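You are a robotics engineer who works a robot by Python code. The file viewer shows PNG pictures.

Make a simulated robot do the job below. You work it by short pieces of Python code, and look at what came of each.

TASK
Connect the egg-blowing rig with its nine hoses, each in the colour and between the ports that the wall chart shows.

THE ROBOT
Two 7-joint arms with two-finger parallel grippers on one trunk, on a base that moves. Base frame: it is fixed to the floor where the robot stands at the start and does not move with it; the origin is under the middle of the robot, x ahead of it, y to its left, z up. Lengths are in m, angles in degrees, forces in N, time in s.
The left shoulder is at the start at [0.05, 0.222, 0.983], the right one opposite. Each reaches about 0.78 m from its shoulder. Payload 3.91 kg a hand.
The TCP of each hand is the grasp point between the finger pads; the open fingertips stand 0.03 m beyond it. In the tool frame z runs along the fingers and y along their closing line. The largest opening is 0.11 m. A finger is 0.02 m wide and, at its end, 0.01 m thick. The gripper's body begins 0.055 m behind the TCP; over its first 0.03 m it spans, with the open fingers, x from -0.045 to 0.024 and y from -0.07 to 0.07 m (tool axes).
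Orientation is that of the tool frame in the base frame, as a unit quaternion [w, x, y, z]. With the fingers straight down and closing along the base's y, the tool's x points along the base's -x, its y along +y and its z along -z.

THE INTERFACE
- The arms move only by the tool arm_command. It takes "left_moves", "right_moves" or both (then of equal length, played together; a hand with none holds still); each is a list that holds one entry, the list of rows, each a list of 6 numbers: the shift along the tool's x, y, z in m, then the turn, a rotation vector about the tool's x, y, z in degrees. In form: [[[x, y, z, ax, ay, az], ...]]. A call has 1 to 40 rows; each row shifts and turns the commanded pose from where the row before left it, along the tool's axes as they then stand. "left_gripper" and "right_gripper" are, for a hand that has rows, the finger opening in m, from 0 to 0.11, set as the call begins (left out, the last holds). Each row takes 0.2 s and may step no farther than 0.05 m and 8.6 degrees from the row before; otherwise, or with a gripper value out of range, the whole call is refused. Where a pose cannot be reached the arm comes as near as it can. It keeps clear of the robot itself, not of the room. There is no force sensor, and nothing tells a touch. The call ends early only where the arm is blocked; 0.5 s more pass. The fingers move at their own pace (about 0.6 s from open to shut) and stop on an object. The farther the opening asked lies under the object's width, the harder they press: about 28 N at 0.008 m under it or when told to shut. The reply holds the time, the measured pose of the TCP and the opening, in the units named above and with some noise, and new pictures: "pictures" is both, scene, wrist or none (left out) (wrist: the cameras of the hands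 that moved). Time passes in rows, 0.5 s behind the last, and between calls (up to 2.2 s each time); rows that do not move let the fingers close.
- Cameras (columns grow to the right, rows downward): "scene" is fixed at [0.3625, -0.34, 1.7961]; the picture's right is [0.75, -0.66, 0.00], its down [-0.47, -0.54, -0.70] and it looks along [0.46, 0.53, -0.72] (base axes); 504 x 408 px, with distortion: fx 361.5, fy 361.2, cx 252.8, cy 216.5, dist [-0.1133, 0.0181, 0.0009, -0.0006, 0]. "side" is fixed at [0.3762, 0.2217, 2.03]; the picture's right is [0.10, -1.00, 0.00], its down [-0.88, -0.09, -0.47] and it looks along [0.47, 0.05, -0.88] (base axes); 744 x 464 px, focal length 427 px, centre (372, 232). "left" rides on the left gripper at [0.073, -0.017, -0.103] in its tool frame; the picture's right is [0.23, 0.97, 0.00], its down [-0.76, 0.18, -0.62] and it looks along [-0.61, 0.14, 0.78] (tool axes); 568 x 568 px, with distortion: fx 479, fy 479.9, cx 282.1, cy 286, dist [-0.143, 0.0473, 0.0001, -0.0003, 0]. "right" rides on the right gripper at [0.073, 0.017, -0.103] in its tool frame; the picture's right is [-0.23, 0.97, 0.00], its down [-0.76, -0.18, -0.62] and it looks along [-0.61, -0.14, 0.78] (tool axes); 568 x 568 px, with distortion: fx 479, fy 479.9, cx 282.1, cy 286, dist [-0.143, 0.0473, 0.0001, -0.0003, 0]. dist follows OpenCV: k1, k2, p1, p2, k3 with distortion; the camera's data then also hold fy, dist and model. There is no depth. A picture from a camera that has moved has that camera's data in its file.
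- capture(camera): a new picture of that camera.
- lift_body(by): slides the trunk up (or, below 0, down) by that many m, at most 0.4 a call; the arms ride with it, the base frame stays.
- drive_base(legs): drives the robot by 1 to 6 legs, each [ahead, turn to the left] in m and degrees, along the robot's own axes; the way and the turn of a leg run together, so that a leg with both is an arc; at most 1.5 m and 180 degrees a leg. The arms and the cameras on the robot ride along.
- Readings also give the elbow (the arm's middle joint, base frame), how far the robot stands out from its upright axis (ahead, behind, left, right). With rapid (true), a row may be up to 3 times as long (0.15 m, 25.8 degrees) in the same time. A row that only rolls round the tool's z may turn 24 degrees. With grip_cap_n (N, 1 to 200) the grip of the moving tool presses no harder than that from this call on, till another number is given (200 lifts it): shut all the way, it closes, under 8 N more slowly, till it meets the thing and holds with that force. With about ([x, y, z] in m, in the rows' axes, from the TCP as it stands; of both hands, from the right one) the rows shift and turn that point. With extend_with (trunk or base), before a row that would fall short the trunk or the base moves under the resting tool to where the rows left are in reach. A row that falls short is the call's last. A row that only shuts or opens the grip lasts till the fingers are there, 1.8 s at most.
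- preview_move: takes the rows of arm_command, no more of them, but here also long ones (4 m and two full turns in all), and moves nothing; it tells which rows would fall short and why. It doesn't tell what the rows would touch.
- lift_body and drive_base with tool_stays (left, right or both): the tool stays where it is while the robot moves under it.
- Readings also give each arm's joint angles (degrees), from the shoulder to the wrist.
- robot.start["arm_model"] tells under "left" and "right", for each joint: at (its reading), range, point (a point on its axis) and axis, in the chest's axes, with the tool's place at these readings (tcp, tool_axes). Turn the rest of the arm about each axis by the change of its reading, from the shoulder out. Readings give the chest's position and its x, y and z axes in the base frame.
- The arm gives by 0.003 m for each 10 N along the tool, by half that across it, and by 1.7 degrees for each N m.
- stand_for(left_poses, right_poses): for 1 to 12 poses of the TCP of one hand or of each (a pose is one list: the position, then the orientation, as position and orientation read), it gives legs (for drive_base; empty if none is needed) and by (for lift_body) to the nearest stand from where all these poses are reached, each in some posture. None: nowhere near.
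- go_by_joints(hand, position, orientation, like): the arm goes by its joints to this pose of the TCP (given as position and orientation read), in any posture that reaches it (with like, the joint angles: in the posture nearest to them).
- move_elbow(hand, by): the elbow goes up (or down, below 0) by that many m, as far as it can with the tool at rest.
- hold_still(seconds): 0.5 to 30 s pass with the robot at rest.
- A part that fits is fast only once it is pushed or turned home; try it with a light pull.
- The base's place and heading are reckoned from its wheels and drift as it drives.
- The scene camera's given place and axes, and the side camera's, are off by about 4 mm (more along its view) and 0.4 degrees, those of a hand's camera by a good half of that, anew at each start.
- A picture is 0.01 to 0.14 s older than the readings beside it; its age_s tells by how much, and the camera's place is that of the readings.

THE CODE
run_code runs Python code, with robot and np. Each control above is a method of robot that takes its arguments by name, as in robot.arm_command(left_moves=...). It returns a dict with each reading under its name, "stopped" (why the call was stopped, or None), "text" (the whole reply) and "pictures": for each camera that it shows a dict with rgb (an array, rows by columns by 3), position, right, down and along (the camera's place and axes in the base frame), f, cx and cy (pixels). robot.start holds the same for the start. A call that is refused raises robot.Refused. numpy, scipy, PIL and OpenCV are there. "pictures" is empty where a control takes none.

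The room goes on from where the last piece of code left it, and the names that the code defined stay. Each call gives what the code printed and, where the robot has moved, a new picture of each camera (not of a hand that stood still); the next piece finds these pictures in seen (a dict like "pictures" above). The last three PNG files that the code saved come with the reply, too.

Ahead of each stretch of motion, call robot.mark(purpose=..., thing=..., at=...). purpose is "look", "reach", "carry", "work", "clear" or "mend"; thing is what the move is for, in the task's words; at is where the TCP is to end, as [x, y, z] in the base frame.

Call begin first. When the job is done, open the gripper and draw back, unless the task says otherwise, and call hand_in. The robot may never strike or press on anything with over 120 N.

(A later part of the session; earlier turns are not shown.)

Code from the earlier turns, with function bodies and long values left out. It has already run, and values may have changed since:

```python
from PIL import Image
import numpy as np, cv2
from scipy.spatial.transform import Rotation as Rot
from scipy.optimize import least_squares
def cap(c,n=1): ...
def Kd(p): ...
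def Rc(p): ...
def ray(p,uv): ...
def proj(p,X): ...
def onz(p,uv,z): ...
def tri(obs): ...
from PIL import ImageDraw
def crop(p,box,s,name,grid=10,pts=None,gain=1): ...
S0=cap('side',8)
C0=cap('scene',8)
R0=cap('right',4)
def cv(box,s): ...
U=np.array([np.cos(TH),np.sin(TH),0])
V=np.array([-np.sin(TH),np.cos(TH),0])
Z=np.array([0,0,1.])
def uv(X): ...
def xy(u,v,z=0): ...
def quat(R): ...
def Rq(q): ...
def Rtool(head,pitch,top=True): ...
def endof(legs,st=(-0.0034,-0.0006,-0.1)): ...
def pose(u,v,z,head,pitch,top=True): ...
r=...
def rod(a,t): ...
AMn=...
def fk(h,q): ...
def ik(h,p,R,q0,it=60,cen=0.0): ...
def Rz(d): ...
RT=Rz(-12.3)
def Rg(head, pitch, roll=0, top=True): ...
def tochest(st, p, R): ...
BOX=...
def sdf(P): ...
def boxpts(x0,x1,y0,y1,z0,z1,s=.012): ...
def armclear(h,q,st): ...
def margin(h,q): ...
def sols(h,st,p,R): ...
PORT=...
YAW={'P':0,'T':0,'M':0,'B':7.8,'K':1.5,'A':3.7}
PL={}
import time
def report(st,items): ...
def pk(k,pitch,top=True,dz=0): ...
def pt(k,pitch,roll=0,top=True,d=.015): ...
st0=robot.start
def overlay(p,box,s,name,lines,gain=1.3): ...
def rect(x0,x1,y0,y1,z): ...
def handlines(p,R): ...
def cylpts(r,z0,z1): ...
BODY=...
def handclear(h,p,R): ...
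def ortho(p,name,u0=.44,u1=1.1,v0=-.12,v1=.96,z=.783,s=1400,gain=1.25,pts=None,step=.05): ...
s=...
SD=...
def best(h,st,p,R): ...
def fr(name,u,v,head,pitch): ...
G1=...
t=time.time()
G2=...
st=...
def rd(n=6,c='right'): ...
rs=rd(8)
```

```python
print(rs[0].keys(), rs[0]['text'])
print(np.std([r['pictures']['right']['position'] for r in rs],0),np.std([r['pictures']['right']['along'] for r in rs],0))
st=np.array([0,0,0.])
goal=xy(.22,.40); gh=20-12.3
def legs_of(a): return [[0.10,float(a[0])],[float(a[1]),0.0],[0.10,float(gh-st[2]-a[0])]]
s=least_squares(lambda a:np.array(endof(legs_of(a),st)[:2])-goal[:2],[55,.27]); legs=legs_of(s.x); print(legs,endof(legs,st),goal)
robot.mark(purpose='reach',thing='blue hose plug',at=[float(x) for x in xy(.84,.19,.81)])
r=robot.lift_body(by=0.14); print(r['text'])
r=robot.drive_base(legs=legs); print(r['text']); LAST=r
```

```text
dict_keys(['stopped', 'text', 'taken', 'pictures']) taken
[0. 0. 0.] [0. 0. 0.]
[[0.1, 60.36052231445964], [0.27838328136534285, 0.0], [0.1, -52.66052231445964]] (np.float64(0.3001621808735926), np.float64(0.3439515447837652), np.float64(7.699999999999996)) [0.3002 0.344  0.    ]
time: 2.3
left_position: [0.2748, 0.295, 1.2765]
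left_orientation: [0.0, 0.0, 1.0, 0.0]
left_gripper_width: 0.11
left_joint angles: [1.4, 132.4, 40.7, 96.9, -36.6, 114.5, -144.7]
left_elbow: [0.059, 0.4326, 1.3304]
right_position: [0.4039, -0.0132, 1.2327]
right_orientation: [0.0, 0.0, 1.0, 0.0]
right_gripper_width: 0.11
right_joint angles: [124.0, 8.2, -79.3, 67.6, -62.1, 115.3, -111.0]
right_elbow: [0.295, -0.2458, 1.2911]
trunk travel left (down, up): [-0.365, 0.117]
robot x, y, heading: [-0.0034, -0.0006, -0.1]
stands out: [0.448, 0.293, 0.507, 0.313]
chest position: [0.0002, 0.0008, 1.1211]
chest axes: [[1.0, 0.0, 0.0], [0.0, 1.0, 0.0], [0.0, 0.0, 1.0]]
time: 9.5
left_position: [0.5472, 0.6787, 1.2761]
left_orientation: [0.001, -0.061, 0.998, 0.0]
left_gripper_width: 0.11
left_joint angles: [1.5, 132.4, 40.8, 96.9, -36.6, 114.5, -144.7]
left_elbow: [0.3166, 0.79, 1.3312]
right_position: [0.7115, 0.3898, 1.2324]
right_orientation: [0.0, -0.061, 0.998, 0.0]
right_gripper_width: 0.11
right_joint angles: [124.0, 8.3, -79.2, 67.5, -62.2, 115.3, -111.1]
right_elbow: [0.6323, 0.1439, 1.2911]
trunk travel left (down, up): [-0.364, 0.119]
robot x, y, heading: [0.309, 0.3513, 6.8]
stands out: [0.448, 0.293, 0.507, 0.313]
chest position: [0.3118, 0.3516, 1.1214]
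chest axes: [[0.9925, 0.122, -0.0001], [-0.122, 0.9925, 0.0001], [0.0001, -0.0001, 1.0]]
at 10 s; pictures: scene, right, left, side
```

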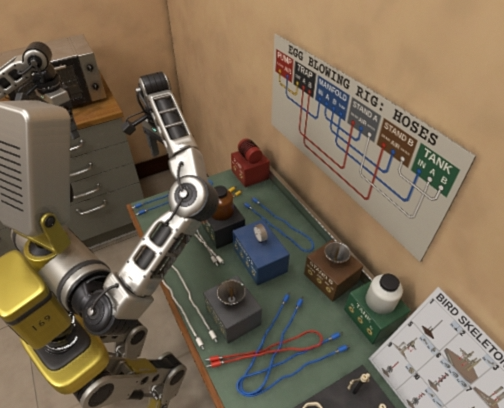

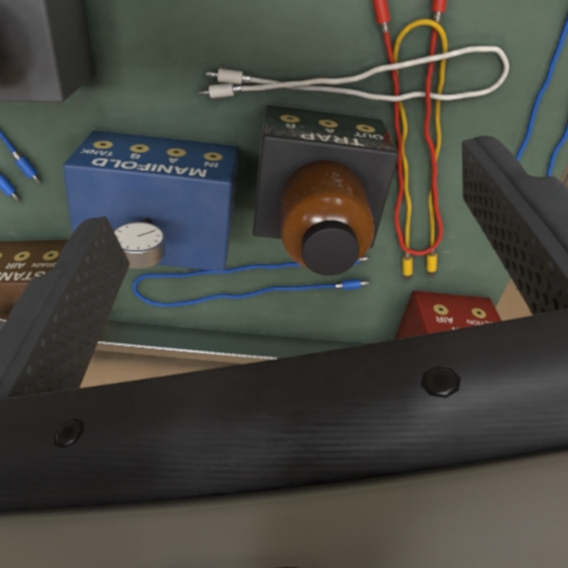

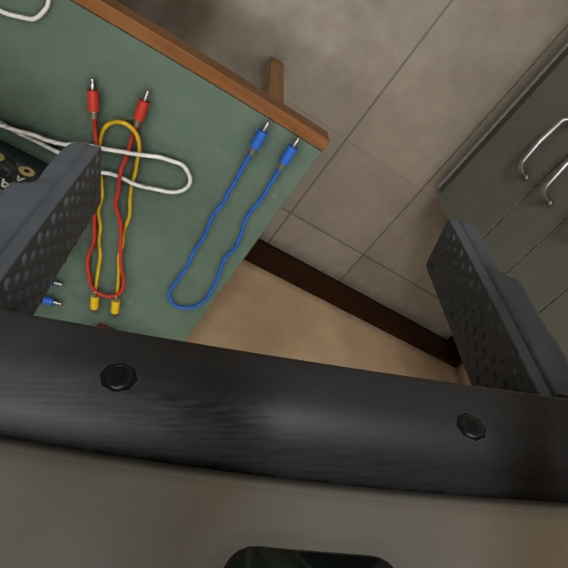

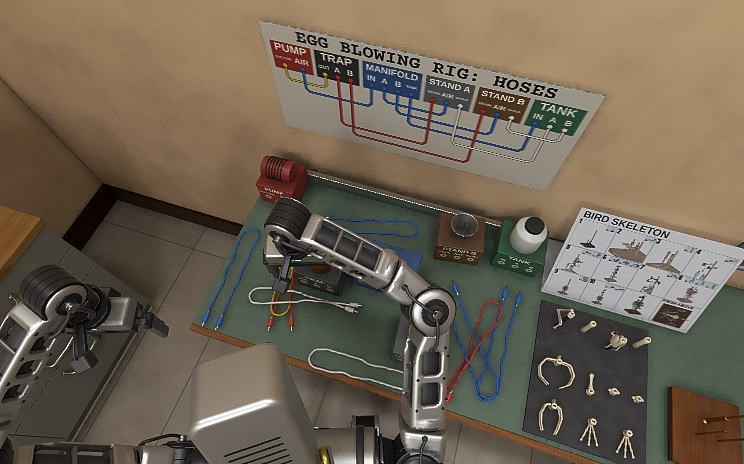

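```python
R1=cap('right',4);L1=cap('left',4);S1=cap('side',4)
def W(p): return xy(*p)
pp=np.array([W([PORT[k][0],PORT[k][1],.818]) for k in PORT]+[W(PL[k][0]) for k in PL])
crop(R1,(180,0,530,300),4,'a.png',grid=20,pts=proj(R1,pp),gain=1.2)
crop(R1,(40,100,420,290),4,'b.png',grid=20,pts=proj(R1,pp),gain=1.2)
crop(L1,(0,60,330,330),4.5,'c.png',grid=20,pts=proj(L1,pp),gain=1.2)
print(R1['position'],LAST['pictures'].keys())
```

```text
[0.6365 0.3961 1.3357] dict_keys(['scene'])
at 10 s; pictures: a.png, b.png, c.png
```

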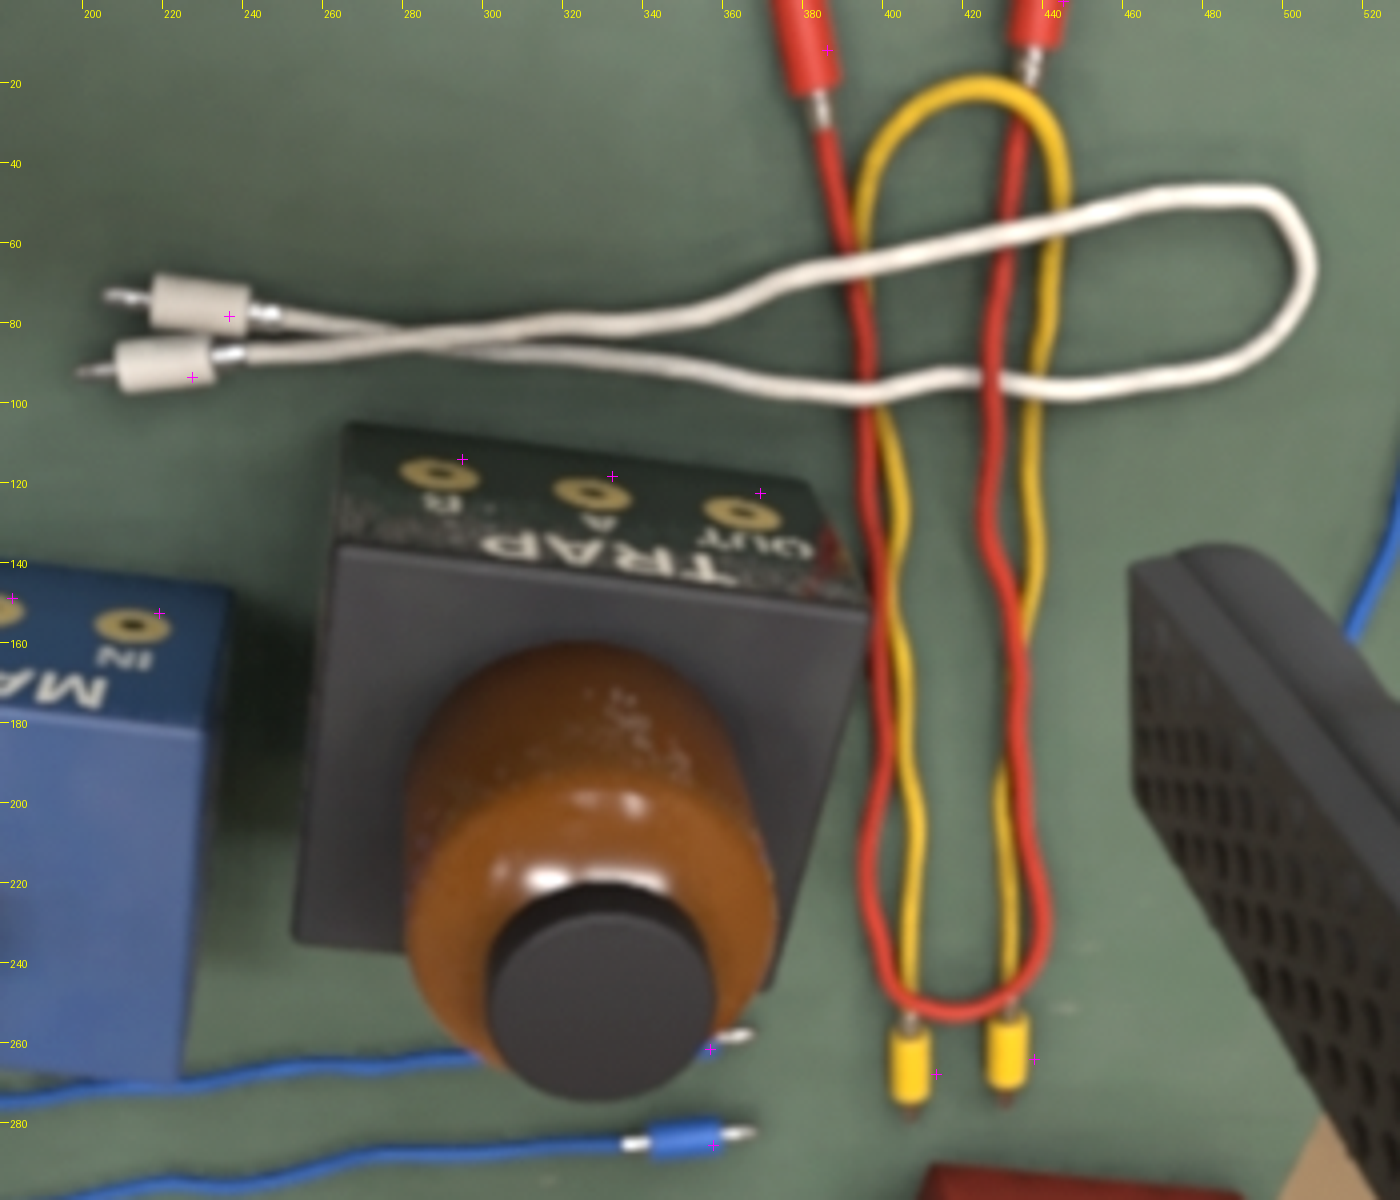

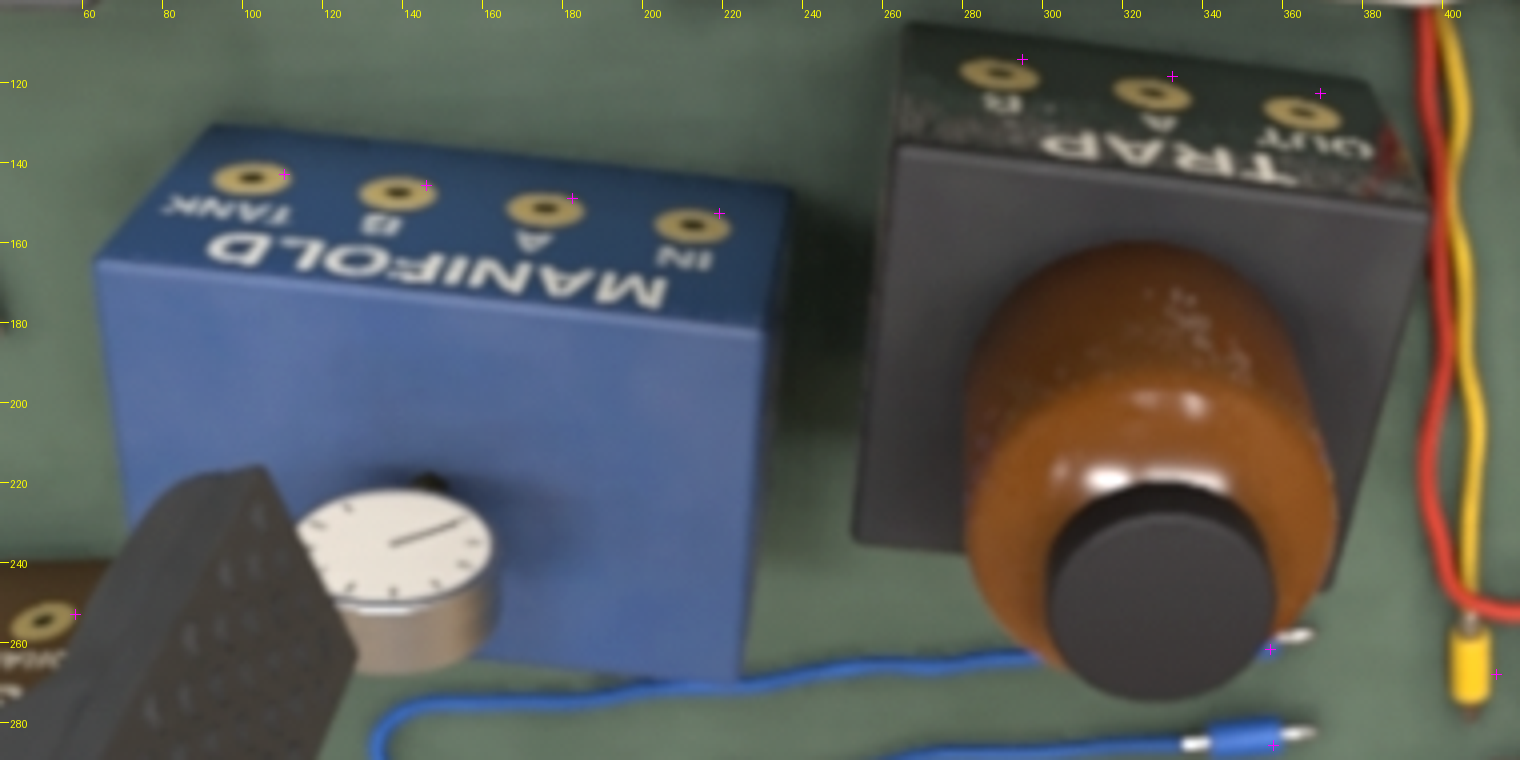

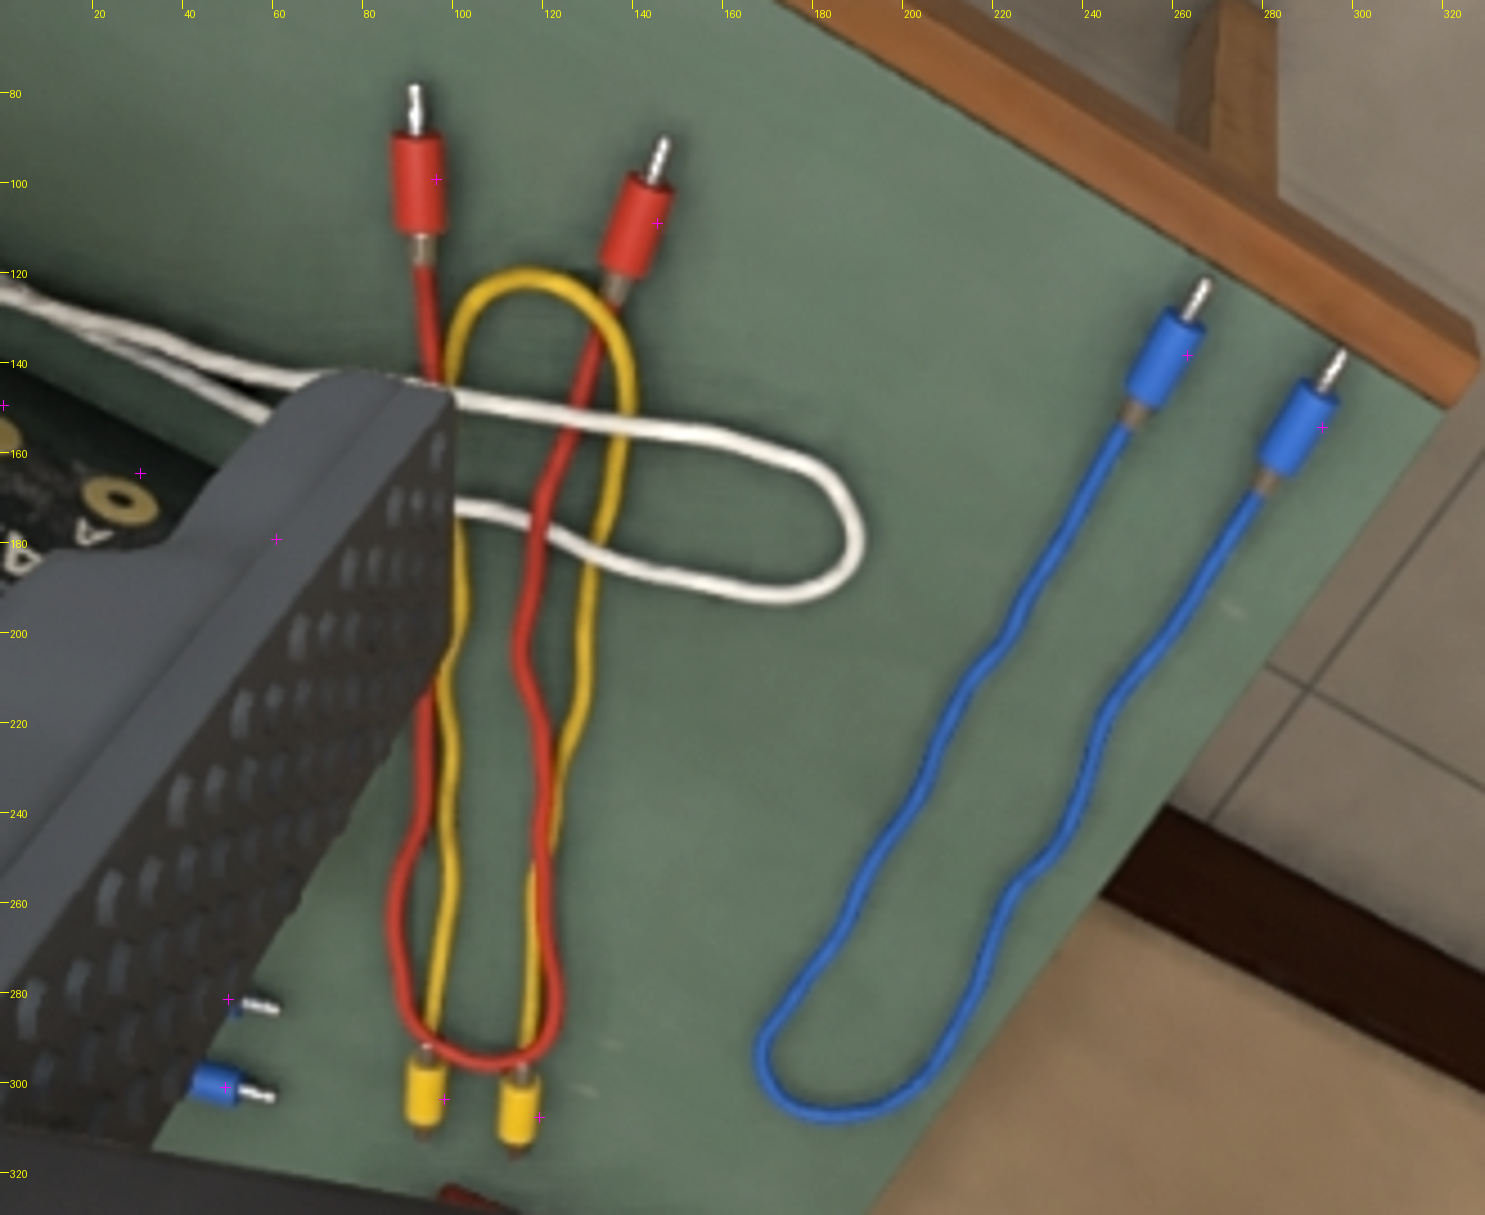

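```python
from scipy.interpolate import PchipInterpolator, BSpline
OFF=np.array([0.004,-0.007,0.])   # map -> odometry frame (table axes)
GX={}
def gpt(pitch,clear=0.001,back=0.0056,rp=0.0075):
    p=np.radians(pitch); f=np.array([np.cos(p),0,np.sin(p)]); up=np.array([np.sin(p),0,-np.cos(p)])
    return np.array([-.01,0,.03])+f*back+up*(rp-clear)
def T(g,head,pitch,roll=0,gt=None):   # key pose from grasp point -> [tcp(3),head,pitch,roll]
    R=Rg(head,pitch,roll); gt=gpt(pitch) if gt is None else gt
    return np.r_[np.array(g)-R@gt,head,pitch,roll]
def KR(k): return Rg(k[3],k[4],k[5])
def meas(r,h):
    return RT.T@np.array(r[h+'_position']),RT.T@Rq(r[h+'_orientation'])
def stand(r):
    c=RT.T@np.array(r['chest position']); a=r['chest axes'][0]; return (c[0],c[1],np.degrees(np.arctan2(a[1],a[0]))+12.3,c[2])
def dense(keys,blend=0.35):
    # polyline with rounded corners in (pos,angles) space
    K=np.array(keys,float); wgt=np.r_[1,1,1,[.004]*3]; out=[K[0]]
    for i in range(1,len(K)-1):
        a,b=K[i-1]-K[i],K[i+1]-K[i]; la,lb=np.linalg.norm(a*wgt),np.linalg.norm(b*wgt); d=min(blend*la,blend*lb,0.10)
        A,B=K[i]+a*d/la,K[i]+b*d/lb
        out+=list(np.linspace(out[-1],A,20)[1:]); out+=[(1-t)**2*A+2*t*(1-t)*K[i]+t*t*B for t in np.linspace(0,1,20)[1:]]
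    out+=list(np.linspace(out[-1],K[-1],20)[1:]); return np.array(out)
def sample(keys,v=0.04,w=7.5,blend=.45,ramp=2.0,nmin=1):
    D=dense(keys,blend); Rs=Rot.from_matrix([KR(k) for k in D])
    ds=np.maximum(np.linalg.norm(np.diff(D[:,:3],axis=0),axis=1)/v,np.degrees((Rs[:-1].inv()*Rs[1:]).magnitude())/w)+1e-9
    S=np.r_[0,np.cumsum(ds)]; L=S[-1]; n=max(nmin,int(np.ceil(L+min(ramp,L))))
    sp=np.minimum(1,np.minimum(np.arange(n)+.7,n-np.arange(n)-.3)/ (ramp+.2)) if ramp>0 else np.ones(n)
    while sp.sum()<L: n+=1; sp=np.minimum(1,np.minimum(np.arange(n)+.7,n-np.arange(n)-.3)/(ramp+.2)) if ramp>0 else np.ones(n)
    s=np.cumsum(sp)/sp.sum()*L
    return np.array([np.interp(s,S,D[:,j]) for j in range(6)]).T
def rows_of(k0,ks):
    rows=[];p,R=k0[:3],KR(k0)
    for k in ks:
        R2=KR(k); rows.append([float(x) for x in np.r_[R.T@(k[:3]-p),np.degrees(Rot.from_matrix(R.T@R2).as_rotvec())]]); p,R=k[:3],R2
    return rows
CUR={}
def sync(h,head_near=None,r=None):
    p,R=meas(r or LAST,h); k0=CUR[h][3:] if head_near is None else np.array(head_near,float)
    s=least_squares(lambda a:Rot.from_matrix(Rg(*a).T@R).as_rotvec(),k0); CUR[h]=np.r_[p,s.x]; return CUR[h]
sync('right',[199,0,0]); sync('left',[199,0,0]); print(CUR,stand(LAST))
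def check(h,ks,st=None,q=None,verbose=True):
    st=st or stand(LAST); q=np.array(LAST[h+'_joint angles'] if q is None else q,float); st2=(st[0]-OFF[0],st[1]-OFF[1],st[2],st[3])
    worst=(9,'');wa=9;wm=99;bad=[]
    for i,k in enumerate(ks):
        pc,Rc_=tochest(st,k[:3],KR(k)); q,ok=ik(h,pc,Rc_,q,12,0.1)
        if not ok: bad.append(i)
        c=handclear(h,k[:3]-OFF,KR(k)); worst=min(worst,(round(c[0],3),c[1],i)); wa=min(wa,armclear(h,q,st2)); wm=min(wm,margin(h,q))
    if verbose: print('rows',len(ks),'hand',worst,'arm %.3f'%wa,'margin %.0f'%wm,'bad',bad,'q',np.round(q))
    return q
def plan(h,keys,pre=True,**kw):
    ks=sample([CUR[h]]+list(keys),**kw); check(h,ks)
    if pre:
        sub=ks if len(ks)<=40 else ks[np.unique(np.linspace(0,len(ks)-1,40).round().astype(int))]
        print('preview:',robot.preview_move(**{h+'_moves':[rows_of(CUR[h],sub)]})['text'])
    return ks
LOG=[]
def run(h,ks,grip=None,quiet=False,**kw):
    global LAST
    ks=np.atleast_2d(ks); parts=[ks] if len(ks)<=40 else np.array_split(ks,int(np.ceil(len(ks)/40)))
    for i,part in enumerate(parts):
        a={h+'_moves':[rows_of(CUR[h],part)]}; a.update(kw)
        if grip is not None and i==0: a[h+'_gripper']=float(grip)
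        r=robot.arm_command(**a); LAST=r; CUR[h]=part[-1].copy()
        p,R=meas(r,h); e=p-CUR[h][:3]; er=np.degrees(Rot.from_matrix(R@KR(CUR[h]).T).as_rotvec())
        LOG.append((h,CUR[h].copy(),p,R))
        if not quiet or r['stopped']: print(f"t={r['time']} err mm {np.round(e*1000,1)} deg {np.round(er,2)} w={r[h+'_gripper_width']} q={r[h+'_joint angles']} zc={r['chest position'][2]} stop={r['stopped']}")
        if r['stopped'] or np.linalg.norm(e)>0.015: print(r['text']); raise RuntimeError('move fell short')
    return r
def go(h,keys,grip=None,cap_n=None,**kw):
    return run(h,sample([CUR[h]]+list(keys),**kw),grip,**({} if cap_n is None else {'grip_cap_n':cap_n}))
def mark(purpose,thing,k): robot.mark(purpose=purpose,thing=thing,at=[float(x) for x in RT@np.array(k[:3])])
def up(k,dz,du=0,dv=0): k=np.array(k,float).copy(); k[:3]+=[du,dv,dz]; return k
g=T(PL['bM2'][0]+OFF,PL['bM2'][1],38); print(g)
ks=plan('right',[np.r_[.76,.2,1.02,60,30,0],up(g,.07)])
```

```text
{'right': array([  0.6121,   0.5324,   1.2324, 199.2954,   0.    ,   0.    ]), 'left': array([  0.3901,   0.7797,   1.2761, 199.2954,  -0.1144,   0.007 ])} (np.float64(0.22974132629463342), np.float64(0.40995209841197644), np.float64(19.30775276145596), np.float64(1.1214))
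[ 0.8437  0.183   0.8103 35.0257 38.      0.    ]
rows 25 hand (np.float64(0.069), 'A:body', 23) arm 0.110 margin 4 bad [] q [  85.   80. -101.   96.  -94.   36.    2.]
preview: every row is in reach
at 10 s; pictures: scene, side
```

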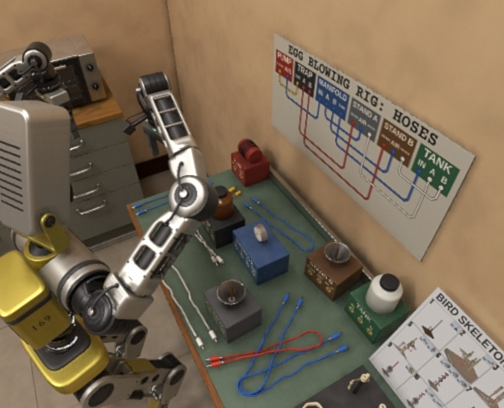

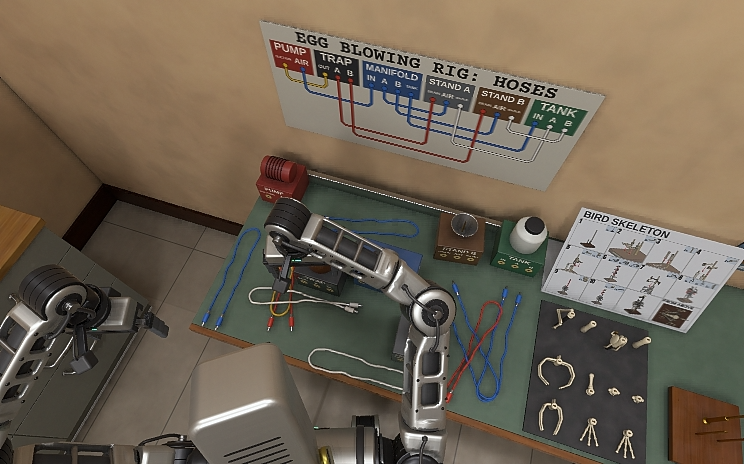

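```python
mark('reach','blue hose plug for STAND B AIR',g)
run('right',ks,grip=0.034)
VIEWS=[]
def snap(h,n=4,tag=''):
    p=cap(h,n); q=dict(p)
    for k in ('position','right','down','along'): q[k]=RT.T@p[k]     # table axes
    q['cmd']=CUR[h].copy(); q['meas']=meas(LAST,h); q['h']=h; q['tag']=tag; q['w']=LAST[h+'_gripper_width']; VIEWS.append(q); return q
v1=snap('right',tag='pre bM2')
print(LAST['text'])
crop(v1,(0,0,568,420),2.4,'a.png',grid=20,pts=proj(v1,[PL['bM2'][0]+OFF,PL['bM1'][0]+OFF]+[np.r_[PORT[k][:2],.818]+OFF for k in('B_air','B_drain','B_water')]))
```

```text
t=14.9 err mm [-3.4  0.2  0.2] deg [-0.08 -0.01  0.18] w=0.0344 q=[90.6, 79.5, -108.6, 96.7, -93.9, 34.2, 2.7] zc=1.1256 stop=None
time: 14.9
left_position: [0.5475, 0.6787, 1.276]
left_orientation: [0.001, -0.061, 0.998, 0.0]
left_gripper_width: 0.11
left_joint angles: [1.6, 132.0, 40.6, 97.7, -36.8, 114.1, -144.4]
left_elbow: [0.3146, 0.7899, 1.3314]
right_position: [0.8601, -0.0, 0.8805]
right_orientation: [-0.064, 0.927, 0.188, 0.319]
right_gripper_width: 0.0344
right_joint angles: [90.6, 79.5, -108.6, 96.7, -93.9, 34.2, 2.7]
right_elbow: [0.4942, -0.1389, 1.1174]
right joints allow a turn about the tool's z of: [170.0, -170.0]
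trunk travel left (down, up): [-0.364, 0.119]
robot x, y, heading: [0.3091, 0.3513, 6.8]
stands out: [0.535, 0.293, 0.509, 0.569]
chest position: [0.3115, 0.3522, 1.1256]
chest axes: [[0.9926, 0.1216, -0.0001], [-0.1216, 0.9926, 0.0001], [0.0002, -0.0001, 1.0]]
at 15 s; pictures: scene, right, side, a.png
```

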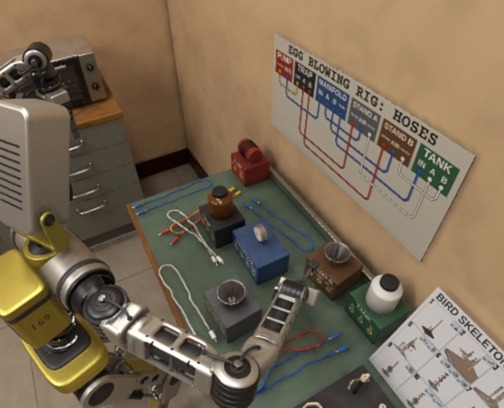

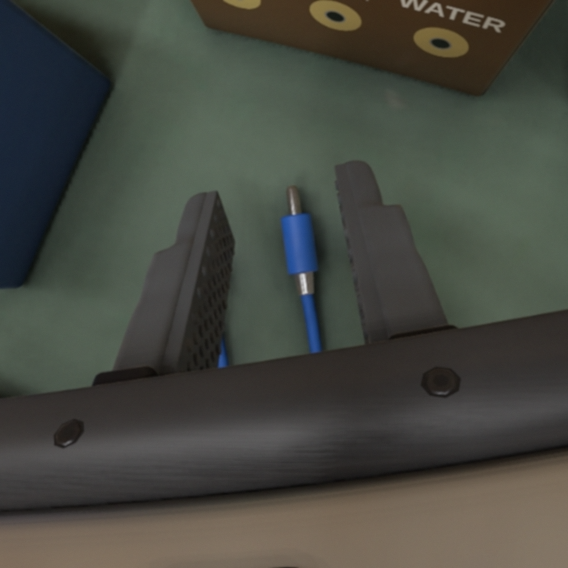

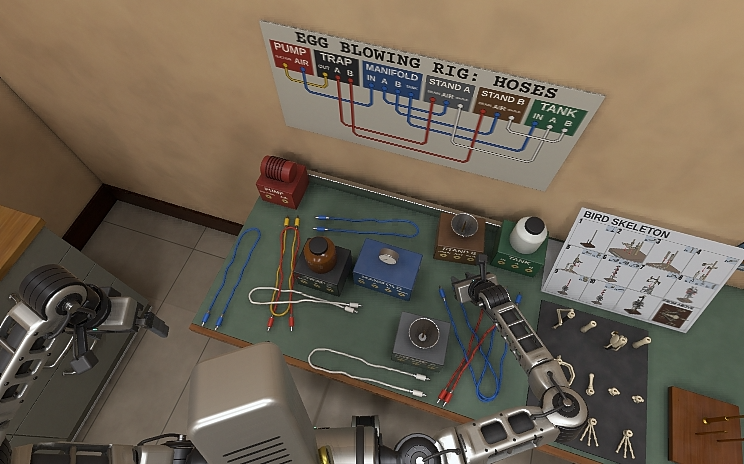

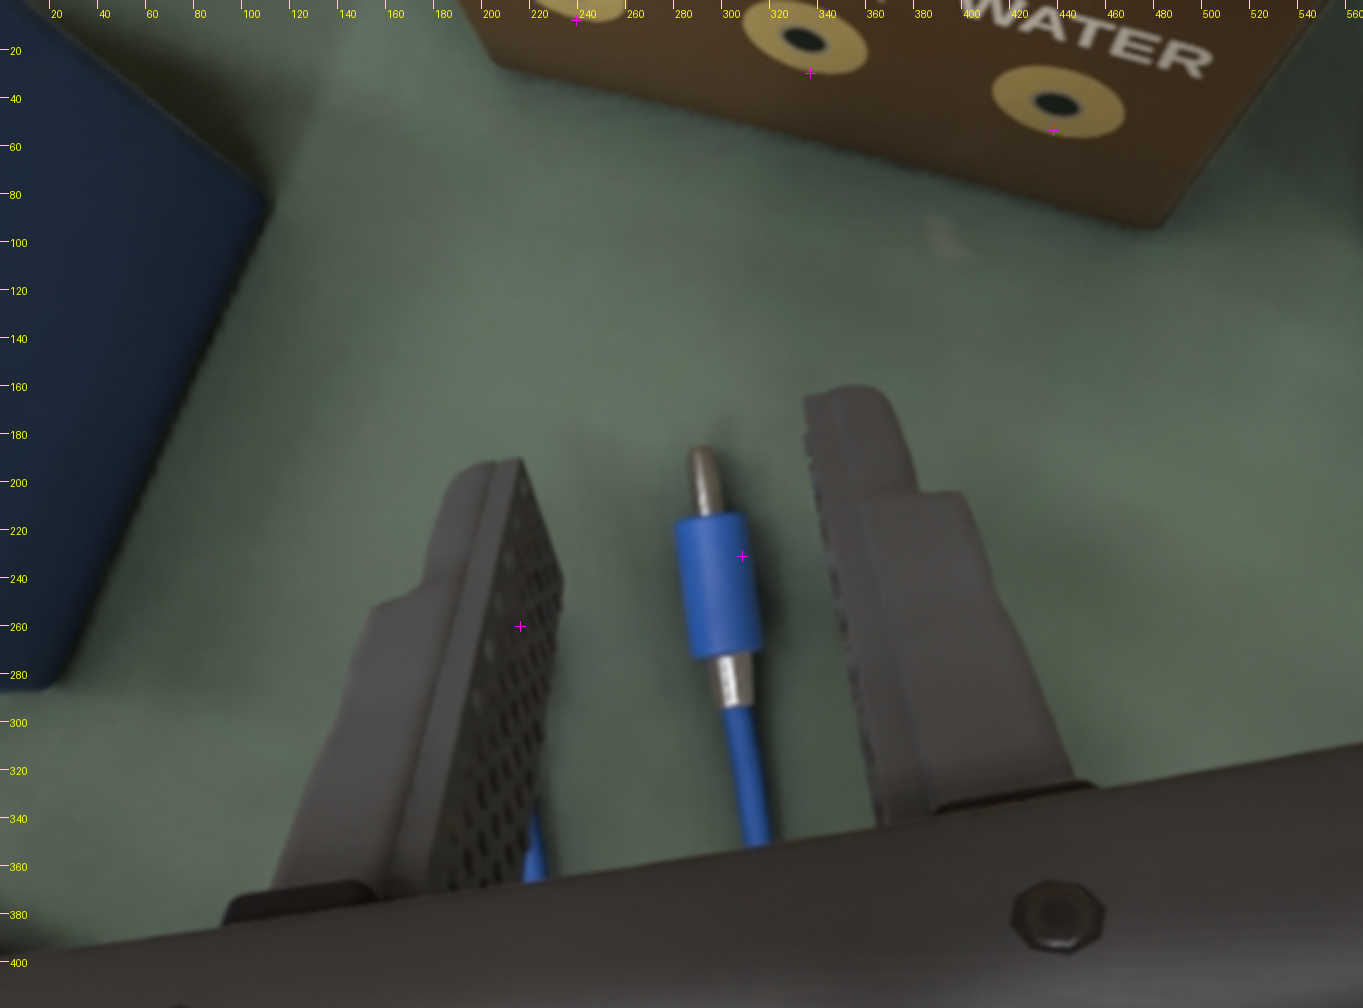

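```python
for p,pos,q in [(R0,st0['right_position'],st0['right_orientation']),(R1,[0.7115,0.3898,1.2324],[0.0,-0.061,0.998,0.0])]:
    R=Rq(q); print(R.T@(p['position']-np.array(pos)),(R.T@Rc(p)).T.ravel())
p,R=v1['meas']; print(R.T@(v1['position']-p),(R.T@Rc(v1)).T.ravel())
from scipy.ndimage import map_coordinates, gaussian_filter
def lab(p):
    if 'f3' not in p: p['f3']=np.stack([gaussian_filter(p['rgb'][...,i].astype(float),0.6) for i in range(3)],-1)
    return p['f3']
def samp(p,pts):
    F=lab(p); return np.stack([map_coordinates(F[...,i],[pts[...,1],pts[...,0]],order=1,mode='nearest') for i in range(3)],-1)
def edges(p,pts,nrm,rad,feat=None):
    t=np.arange(-rad-1,rad+1.01,.25); S=samp(p,pts[:,None,:]+nrm[:,None,:]*t[None,:,None])
    if feat is None: G=np.linalg.norm(S[:,6:]-S[:,:-6],axis=-1)
    else: f=feat(S); G=f[:,:-6]-f[:,6:]       # inside (high) -> outside (low)
    tt=t[3:-3]; i=(G*np.exp(-.5*(tt/(rad*1.2))**2)).argmax(1); d=[];s=[]
    for k,j in enumerate(i):
        a,b=max(j-4,0),min(j+5,len(tt)); w=np.maximum(G[k,a:b]-.6*G[k,j],0); d.append((w*tt[a:b]).sum()/(w.sum()+1e-9)); s.append(G[k,j])
    return np.array(d),np.array(s)
def unit(a): return a/np.linalg.norm(a,axis=-1,keepdims=True)
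def fitmodel(views,model,x0,prior,rads=(8,5,3,2,2),thr=6):
    # model(x,view)-> pts3d, outward pts3d, feat id list
    x=np.array(x0,float); x0=x.copy(); prior=np.array(prior,float)
    for rad in rads:
        obs=[]
        for v in views:
            o=[]
            for P,Q,feat in model(x,v):
                a=np.atleast_2d(proj(v,P)); n=unit(np.atleast_2d(proj(v,Q))-a); d,s=edges(v,a,n,rad,feat)
                ok=(s>thr)&(a.min(1)>3)&(a.max(1)<564)
                if 'mask' in v: ok&=v['mask'][np.clip(a[:,1].round().astype(int),0,567),np.clip(a[:,0].round().astype(int),0,567)]
                o.append((a+n*d[:,None],n,ok*np.minimum(1,s/20)))
            obs.append(o)
        def res(x):
            r=[((np.atleast_2d(proj(v,m[0]))-e)*n).sum(1)*w for v,o in zip(views,obs) for m,(e,n,w) in zip(model(x,v),o)]
            return np.r_[np.concatenate(r),(x-x0)/prior*.5]
        s=least_squares(res,x,loss='cauchy',f_scale=max(.5,rad/4),x_scale=np.minimum(prior,np.where(prior>.1,1,.001))); x=s.x
    r=s.fun[:-len(x)]; nz=r[r!=0]; return x,(round(float(np.median(np.abs(nz))),2) if len(nz) else 9,len(nz),len(r))
brass=lambda S:(S[...,0]+S[...,1])/2-S[...,2]*.8+.3*S[...,1]
RING=0.011;HOLE=0.0032;PITCH=0.042
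def ringmodel(idx,fitr=False):
    def m(x,v):
        a=np.radians(x[3]); n=np.array([np.cos(a),np.sin(a),0]); s=np.array([-np.sin(a),np.cos(a),0]); out=[]
        r=x[4] if fitr else RING; sp=x[5] if fitr else PITCH
        t=np.linspace(0,2*np.pi,40,endpoint=False); c=np.outer(np.cos(t),s)+np.outer(np.sin(t),Z)
        for i in idx: C=x[:3]+s*sp*i; out.append((C+c*r,C+c*r*1.05,brass))
        return out
    return m
FEAT={'b':lambda S:S[...,2]-(S[...,0]+S[...,1])/2,'r':lambda S:S[...,0]-(S[...,2]+S[...,1])/2,'y':lambda S:(S[...,0]+S[...,1])/2-S[...,2],'w':lambda S:S.min(-1)}
PR,PLEN,TR,TLEN=.0072,.028,.0028,.014
def axis(yaw,el): y,e=np.radians([yaw,el]); return np.array([np.cos(y)*np.cos(e),np.sin(y)*np.cos(e),np.sin(e)])
def plugmodel(col,fitr=False,sides=(1,-1),back=True):
    def m(x,v):
        c=x[:3];a=axis(x[3],x[4]); r,L,tr,tl=(x[5:9] if fitr else (PR,PLEN,TR,TLEN))
        e=v['position']-c; ax=e@a; e=e-a*ax; D=np.linalg.norm(e); e/=D; s=np.cross(e,a); out=[]
        rad=lambda t:np.outer(np.cos(t),e)+np.outer(np.sin(t),s)
        for sg in sides:
            d=rad(np.array([sg*np.arccos(r/D)])); P=c+np.outer(np.linspace(-.42,.42,16)*L,a)+d*r; out.append((P,P+d*.0005,FEAT[col]))
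        for sg in (1,-1):
            d=rad(np.array([sg*np.arccos(tr/D)])); P=c+np.outer(L/2+np.linspace(.25,.65,6)*tl,a)+d*tr; out.append((P,P+d*.0005,None))
        t=np.linspace(-1.1,1.1,12)
        P=c+a*L/2+rad(t)*r; 
        if ax<L/2: out.append((P,P+a*.0005,FEAT[col]))
        else: P=c+a*L/2+rad(np.pi+np.r_[-1.3,-1.15,-1.,1.,1.15,1.3])*r; out.append((P,P+a*.0005,FEAT[col]))
        if back:
            P=c-a*L/2+rad(t)*r if ax>-L/2 else c-a*L/2+rad(np.pi+np.r_[-1.3,-1.15,-1.,1.,1.15,1.3])*r
            out.append((P,P-a*.0005,FEAT[col]))
        if fitr: P=c+a*(L/2+tl)+np.outer([-.0004,0,.0004],s); out.append((P,P+a*.0005,None))
        return out
    return m
def show(v,items,name='a.png',box=None,s=None,gain=1.3,pad=45,size=700):
    A=[np.atleast_2d(proj(v,P)) for P in items]; al=np.vstack(A)
    if box is None: box=(int(max(al[:,0].min()-pad,0)),int(max(al[:,1].min()-pad,0)),int(min(al[:,0].max()+pad,568)),int(min(al[:,1].max()+pad,568)))
    s=s or size/max(box[2]-box[0],box[3]-box[1]); im=crop(v,box,s,None,grid=20,gain=gain); d=ImageDraw.Draw(im)
    for u_,v_ in al: X=(u_-box[0]+.5)*s;Y=(v_-box[1]+.5)*s; d.ellipse([X-1,Y-1,X+1,Y+1],fill=(255,0,255))
    if name: im.save(name)
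    return im
c0=onz(v1,(299.5,243),.7875); t0=onz(v1,(291.5,186),.7875); d=t0-c0; print(c0,np.linalg.norm(d))
m=plugmodel('b',True); x,e=fitmodel([v1],m,[*c0,np.degrees(np.arctan2(d[1],d[0])),0,PR,PLEN,TR,TLEN],[.01,.01,1e-5,10,.01,.002,.004,.002,.004]); print(x*[1,1,1,1,1,1e3,1e3,1e3,1e3],e)
show(v1,[a[0] for a in m(x,v1)],'a.png'); xp1=x
m=ringmodel([0,-1,1],True); x,e=fitmodel([v1],m,[*onz(v1,(335,16),.82),7.8,RING,PITCH],[.01,.01,.01,10,.002,1e-6]); print(x,e)
show(v1,[a[0] for a in m(x,v1)],'b.png',size=1000)
```

```text
[ 0.072   0.0171 -0.1046] [-0.227   0.9738 -0.0001 -0.7615 -0.1775 -0.6234 -0.6072 -0.1415  0.7818]
[ 0.0737  0.0154 -0.1033] [-0.2259  0.9741 -0.0007 -0.7608 -0.1769 -0.6245 -0.6084 -0.1405  0.781 ]
[ 0.0743  0.0167 -0.1025] [-0.2279  0.9737  0.0001 -0.7622 -0.1783 -0.6223 -0.606  -0.1419  0.7828]
[0.8503 0.194  0.7875] 0.026652490096377334
code17:59: RuntimeWarning: invalid value encountered in arccos
  d=rad(np.array([sg*np.arccos(tr/D)])); P=c+np.outer(L/2+np.linspace(.25,.65,6)*tl,a)+d*tr; out.append((P,P+d*.0005,None))
Traceback (most recent call last):
  File "code17", line 78, in <module>
    m=plugmodel('b',True); x,e=fitmodel([v1],m,[*c0,np.degrees(np.arctan2(d[1],d[0])),0,PR,PLEN,TR,TLEN],[.01,.01,1e-5,10,.01,.002,.004,.002,.004]); print(x*[1,1,1,1,1,1e3,1e3,1e3,1e3],e)
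                               ~~~~~~~~^^^^^^^^^^^^^^^^^^^^^^^^^^^^^^^^^^^^^^^^^^^^^^^^^^^^^^^^^^^^^^^^^^^^^^^^^^^^^^^^^^^^^^^^^^^^^^^^^^^^^^^^^^^^
  File "code17", line 36, in fitmodel
    s=least_squares(res,x,loss='cauchy',f_scale=max(.5,rad/4),x_scale=np.minimum(prior,np.where(prior>.1,1,.001))); x=s.x
  File "code17", line 34, in res
    r=[((np.atleast_2d(proj(v,m[0]))-e)*n).sum(1)*w for v,o in zip(views,obs) for m,(e,n,w) in zip(model(x,v),o)]
         ~~~~~~~~~~~~~~~~~~~~~~~~~~~^~
ValueError: operands could not be broadcast together with shapes (6,2) (12,2)
at 15 s; pictures: none, as the robot has not moved
```

```python
def mount(h):
    sg=-1 if h=='left' else 1; rr=unit(np.array([.073,.017*sg,0])); t=np.arccos(.7818)
    al=-rr*np.sin(t)+Z*np.cos(t); dn=-rr*np.cos(t)-Z*np.sin(t); return np.array([.073,.017*sg,-.103]),np.array([np.cross(dn,al),dn,al]).T
def toolof(v):
    t,Rm=mount(v['h']); R=Rot.from_matrix(Rc(v)@Rm.T).as_matrix(); return v['position']-R@t,R
def keyof(p,R,near):
    s=least_squares(lambda a:Rot.from_matrix(Rg(*a).T@R).as_rotvec(),np.array(near[3:],float)); return np.r_[p,s.x]
def fitmodel(views,model,x0,prior,rads=(8,5,3,2,2),thr=6):
    x=np.array(x0,float); x0=x.copy(); prior=np.array(prior,float); st=np.where(prior>.1,1e-2,1e-5)
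    for rad in rads:
        for rep in range(2):
            Js=[];rs=[];ws=[]
            for v in views:
                M0=model(x,v); P=np.vstack([m[0] for m in M0]); a=proj(v,P); n=unit(proj(v,np.vstack([m[1] for m in M0]))-a); d=[];s=[];i=0
                for m in M0:
                    k=len(m[0]); dd,ss=edges(v,a[i:i+k],n[i:i+k],rad,m[2]); d.append(dd);s.append(ss); i+=k
                d=np.concatenate(d);s=np.concatenate(s); ok=(s>thr)&(a.min(1)>3)&(a.max(1)<564)
                if 'mask' in v: ok&=v['mask'][np.clip(a[:,1].round().astype(int),0,567),np.clip(a[:,0].round().astype(int),0,567)]
                J=np.array([((proj(v,np.vstack([m[0] for m in model(x+np.eye(len(x))[j]*st[j],v)]))-a)*n).sum(1)/st[j] for j in range(len(x))]).T
                Js.append(J);rs.append(d);ws.append(ok*np.minimum(1,s/20))
            J=np.vstack(Js)*prior;r=np.concatenate(rs);w=np.concatenate(ws); dx=np.zeros(len(x)); ww=w.copy()
            for it in range(6):
                dx=np.linalg.solve((J.T*ww)@J+.5*np.eye(len(x)),(J.T*ww)@r+.5*(x0-x)/prior); ww=w/(1+((r-J@dx)/max(.5,rad/4))**2)
            x=x+dx*prior
    e=np.abs(r-J@dx)[w>0]; return x,(round(float(np.median(e)),2) if len(e) else 9,int((e<1).sum()),len(r))
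def plugmodel(col,fitr=False,sides=(1,-1),back=True,front=True,tip=True):
    def m(x,v):
        c=x[:3];a=axis(x[3],x[4]); r,L,tr,tl=(x[5:9] if fitr else (PR,PLEN,TR,TLEN))
        e=v['position']-c; ax=e@a; e=e-a*ax; D=np.linalg.norm(e); e/=D; s=np.cross(e,a); out=[]
        rad=lambda t:np.outer(np.cos(t),e)+np.outer(np.sin(t),s)
        for sg in sides:
            d=rad(np.array([sg*np.arccos(r/D)])); P=c+np.outer(np.linspace(-.42,.42,16)*L,a)+d*r; out.append((P,P+d*.0005,FEAT[col]))
        for sg in ((1,-1) if tip else ()):
            d=rad(np.array([sg*np.arccos(tr/D)])); P=c+np.outer(L/2+np.linspace(.25,.6,6)*tl,a)+d*tr; out.append((P,P+d*.0005,None))
        t=np.r_[np.linspace(-1.15,-.6,5),np.linspace(.6,1.15,5)]
        if front: P=c+a*L/2+rad(t if ax<L/2 else np.pi+t)*r; out.append((P,P+a*.0005,FEAT[col]))
        if back: P=c-a*L/2+rad(t if ax>-L/2 else np.pi+t)*r; out.append((P,P-a*.0005,FEAT[col]))
        if fitr: P=c+a*(L/2+tl)+np.outer([-.0004,0,.0004],s); out.append((P,P+a*.0005,None))
        return out
    return m
print(keyof(*toolof(v1),CUR['right']),CUR['right'])
m=plugmodel('b',True); x,e=fitmodel([v1],m,[*c0,np.degrees(np.arctan2(d[1],d[0])),0,PR,PLEN,TR,TLEN],[.01,.01,1e-5,10,.2,.002,.004,.002,.004]); print(x*[1,1,1,1,1,1e3,1e3,1e3,1e3],e)
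show(v1,[a[0] for a in m(x,v1)],'a.png'); xp1=x
m=ringmodel([0,-1,1],True); x,e=fitmodel([v1],m,[*onz(v1,(335,16),.82),7.8,RING,PITCH],[.01,.01,.01,10,.002,1e-6]); print(x,e)
show(v1,[a[0] for a in m(x,v1)],'b.png',size=1000)
```

```text
[ 0.8414  0.1844  0.8809 35.1464 38.0528 -0.0476] [ 0.8437  0.183   0.8803 35.0257 38.      0.    ]
[ 0.8497  0.1943  0.7875 35.1381  0.0007  6.8377 26.0149  0.0535 14.3486] (0.33, 64, 67)
[0.9364 0.2139 0.8251 7.181  0.0106 0.042 ] (0.04, 83, 120)
at 15 s; pictures: a.png, b.png
```

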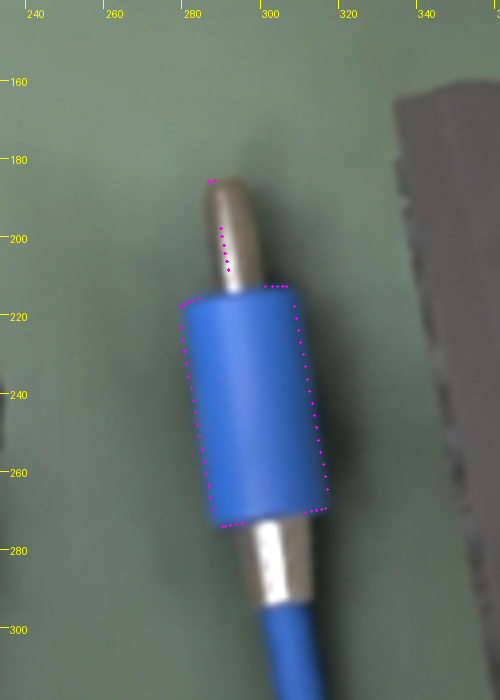

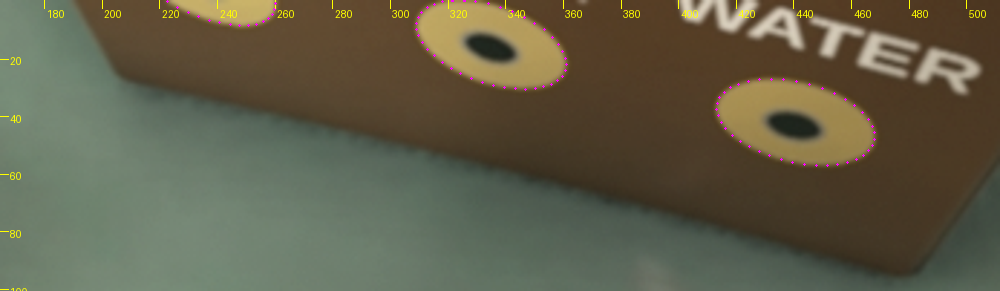

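```python
xB=x.copy(); n=axis(xB[3],0)
for px in [(240,36.5),(340,61.5),(440,86.5)]:
    o,dv=ray(v1,px); print(o+dv*((xB[:3]-o)@n)/(dv@n))
def resync(v): CUR[v['h']]=keyof(*toolof(v),CUR[v['h']])
resync(v1)
g=T(xp1[:3],xp1[3],38)
go('right',[up(g,.025)],grip=0.03)
v2=snap('right',tag='pre2 bM2'); print(keyof(*toolof(v2),CUR['right'])-CUR['right'])
m=plugmodel('b',True,tip=False); x,e=fitmodel([v1,v2],m,[*xp1[:5],.0068,.026,TR,TLEN],[.01,.01,.01,10,3,.002,.004,.002,.004]); print(x*[1,1,1,1,1,1e3,1e3,1e3,1e3],e)
show(v2,[a[0] for a in m(x,v2)],'a.png',pad=70); xp2=x
```

```text
[0.9302 0.2629 0.7852]
[0.9365 0.2127 0.7842]
[0.9425 0.1652 0.7863]
t=16.0 err mm [ 1.7 -0.9 -1.6] deg [-0.05  0.   -0.04] w=0.0307 q=[84.6, 76.9, -110.5, 93.8, -96.1, 26.5, 4.1] zc=1.1256 stop=None
[ 0.0011 -0.0008 -0.0018 -0.0117 -0.067  -0.1611]
[ 0.8492  0.1977  0.7586 32.7023 -0.7715  8.0433 30.2699  2.8    15.1649] (0.3, 83, 110)
at 16 s; pictures: scene, right, side, a.png
```

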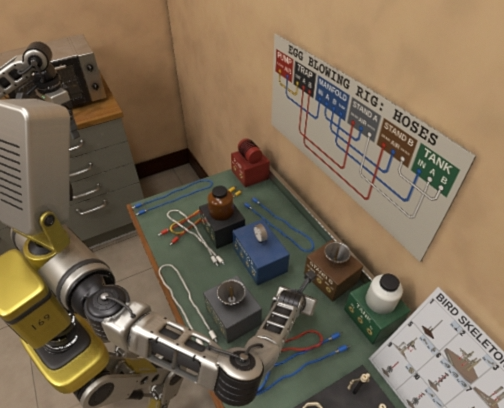

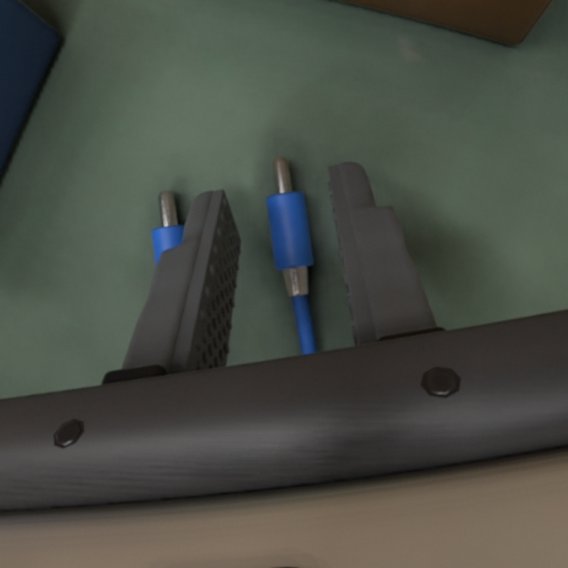

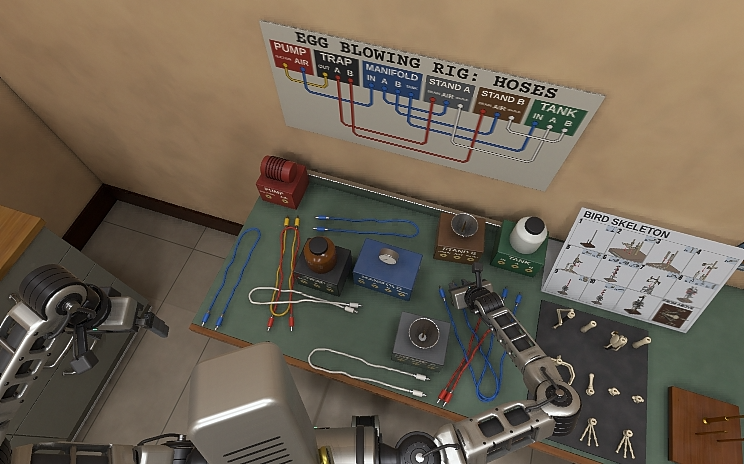

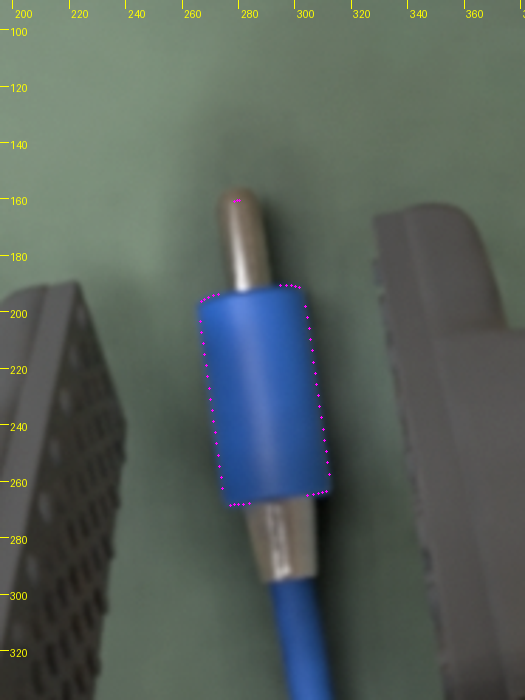

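```python
for v in (v1,v2):
    m=plugmodel('b',True,tip=False); x,e=fitmodel([v],m,[*xp1[:5],.0068,.026,TR,TLEN],[.01,.01,1e-5,10,.2,.002,.004,.002,.004]); print(x*[1,1,1,1,1,1e3,1e3,1e3,1e3],e,v['position'])
ims=[crop(v1,(70,50,130,110),7,None,gain=2.2),crop(v2,(30,10,90,70),7,None,gain=2.2),crop(v1,(370,60,500,120),7,None,gain=2),crop(v2,(390,10,530,70),7,None,gain=2)]
im=Image.new('RGB',(1400,840)); im.paste(ims[0],(0,0)); im.paste(ims[1],(0,420)); im.paste(ims[2],(420,0)); im.paste(ims[3],(420,420)); im.save('a.png')
v2b=snap('right',1); print(v2b['position']-v2['position'], seen['right']['position']-RT@v2['position'])
```

```text
[ 0.8498  0.1941  0.7875 32.6195  0.0027  6.8212 26.0923  2.8    12.8622] (0.02, 55, 55) [0.8462 0.1671 1.007 ]
[ 0.8481  0.1933  0.7875 32.6021  0.0022  6.8788 26.026   2.8    12.9064] (0.03, 55, 55) [0.8425 0.1673 0.9602]
[0. 0. 0.] [0. 0. 0.]
at 16 s; pictures: a.png
```

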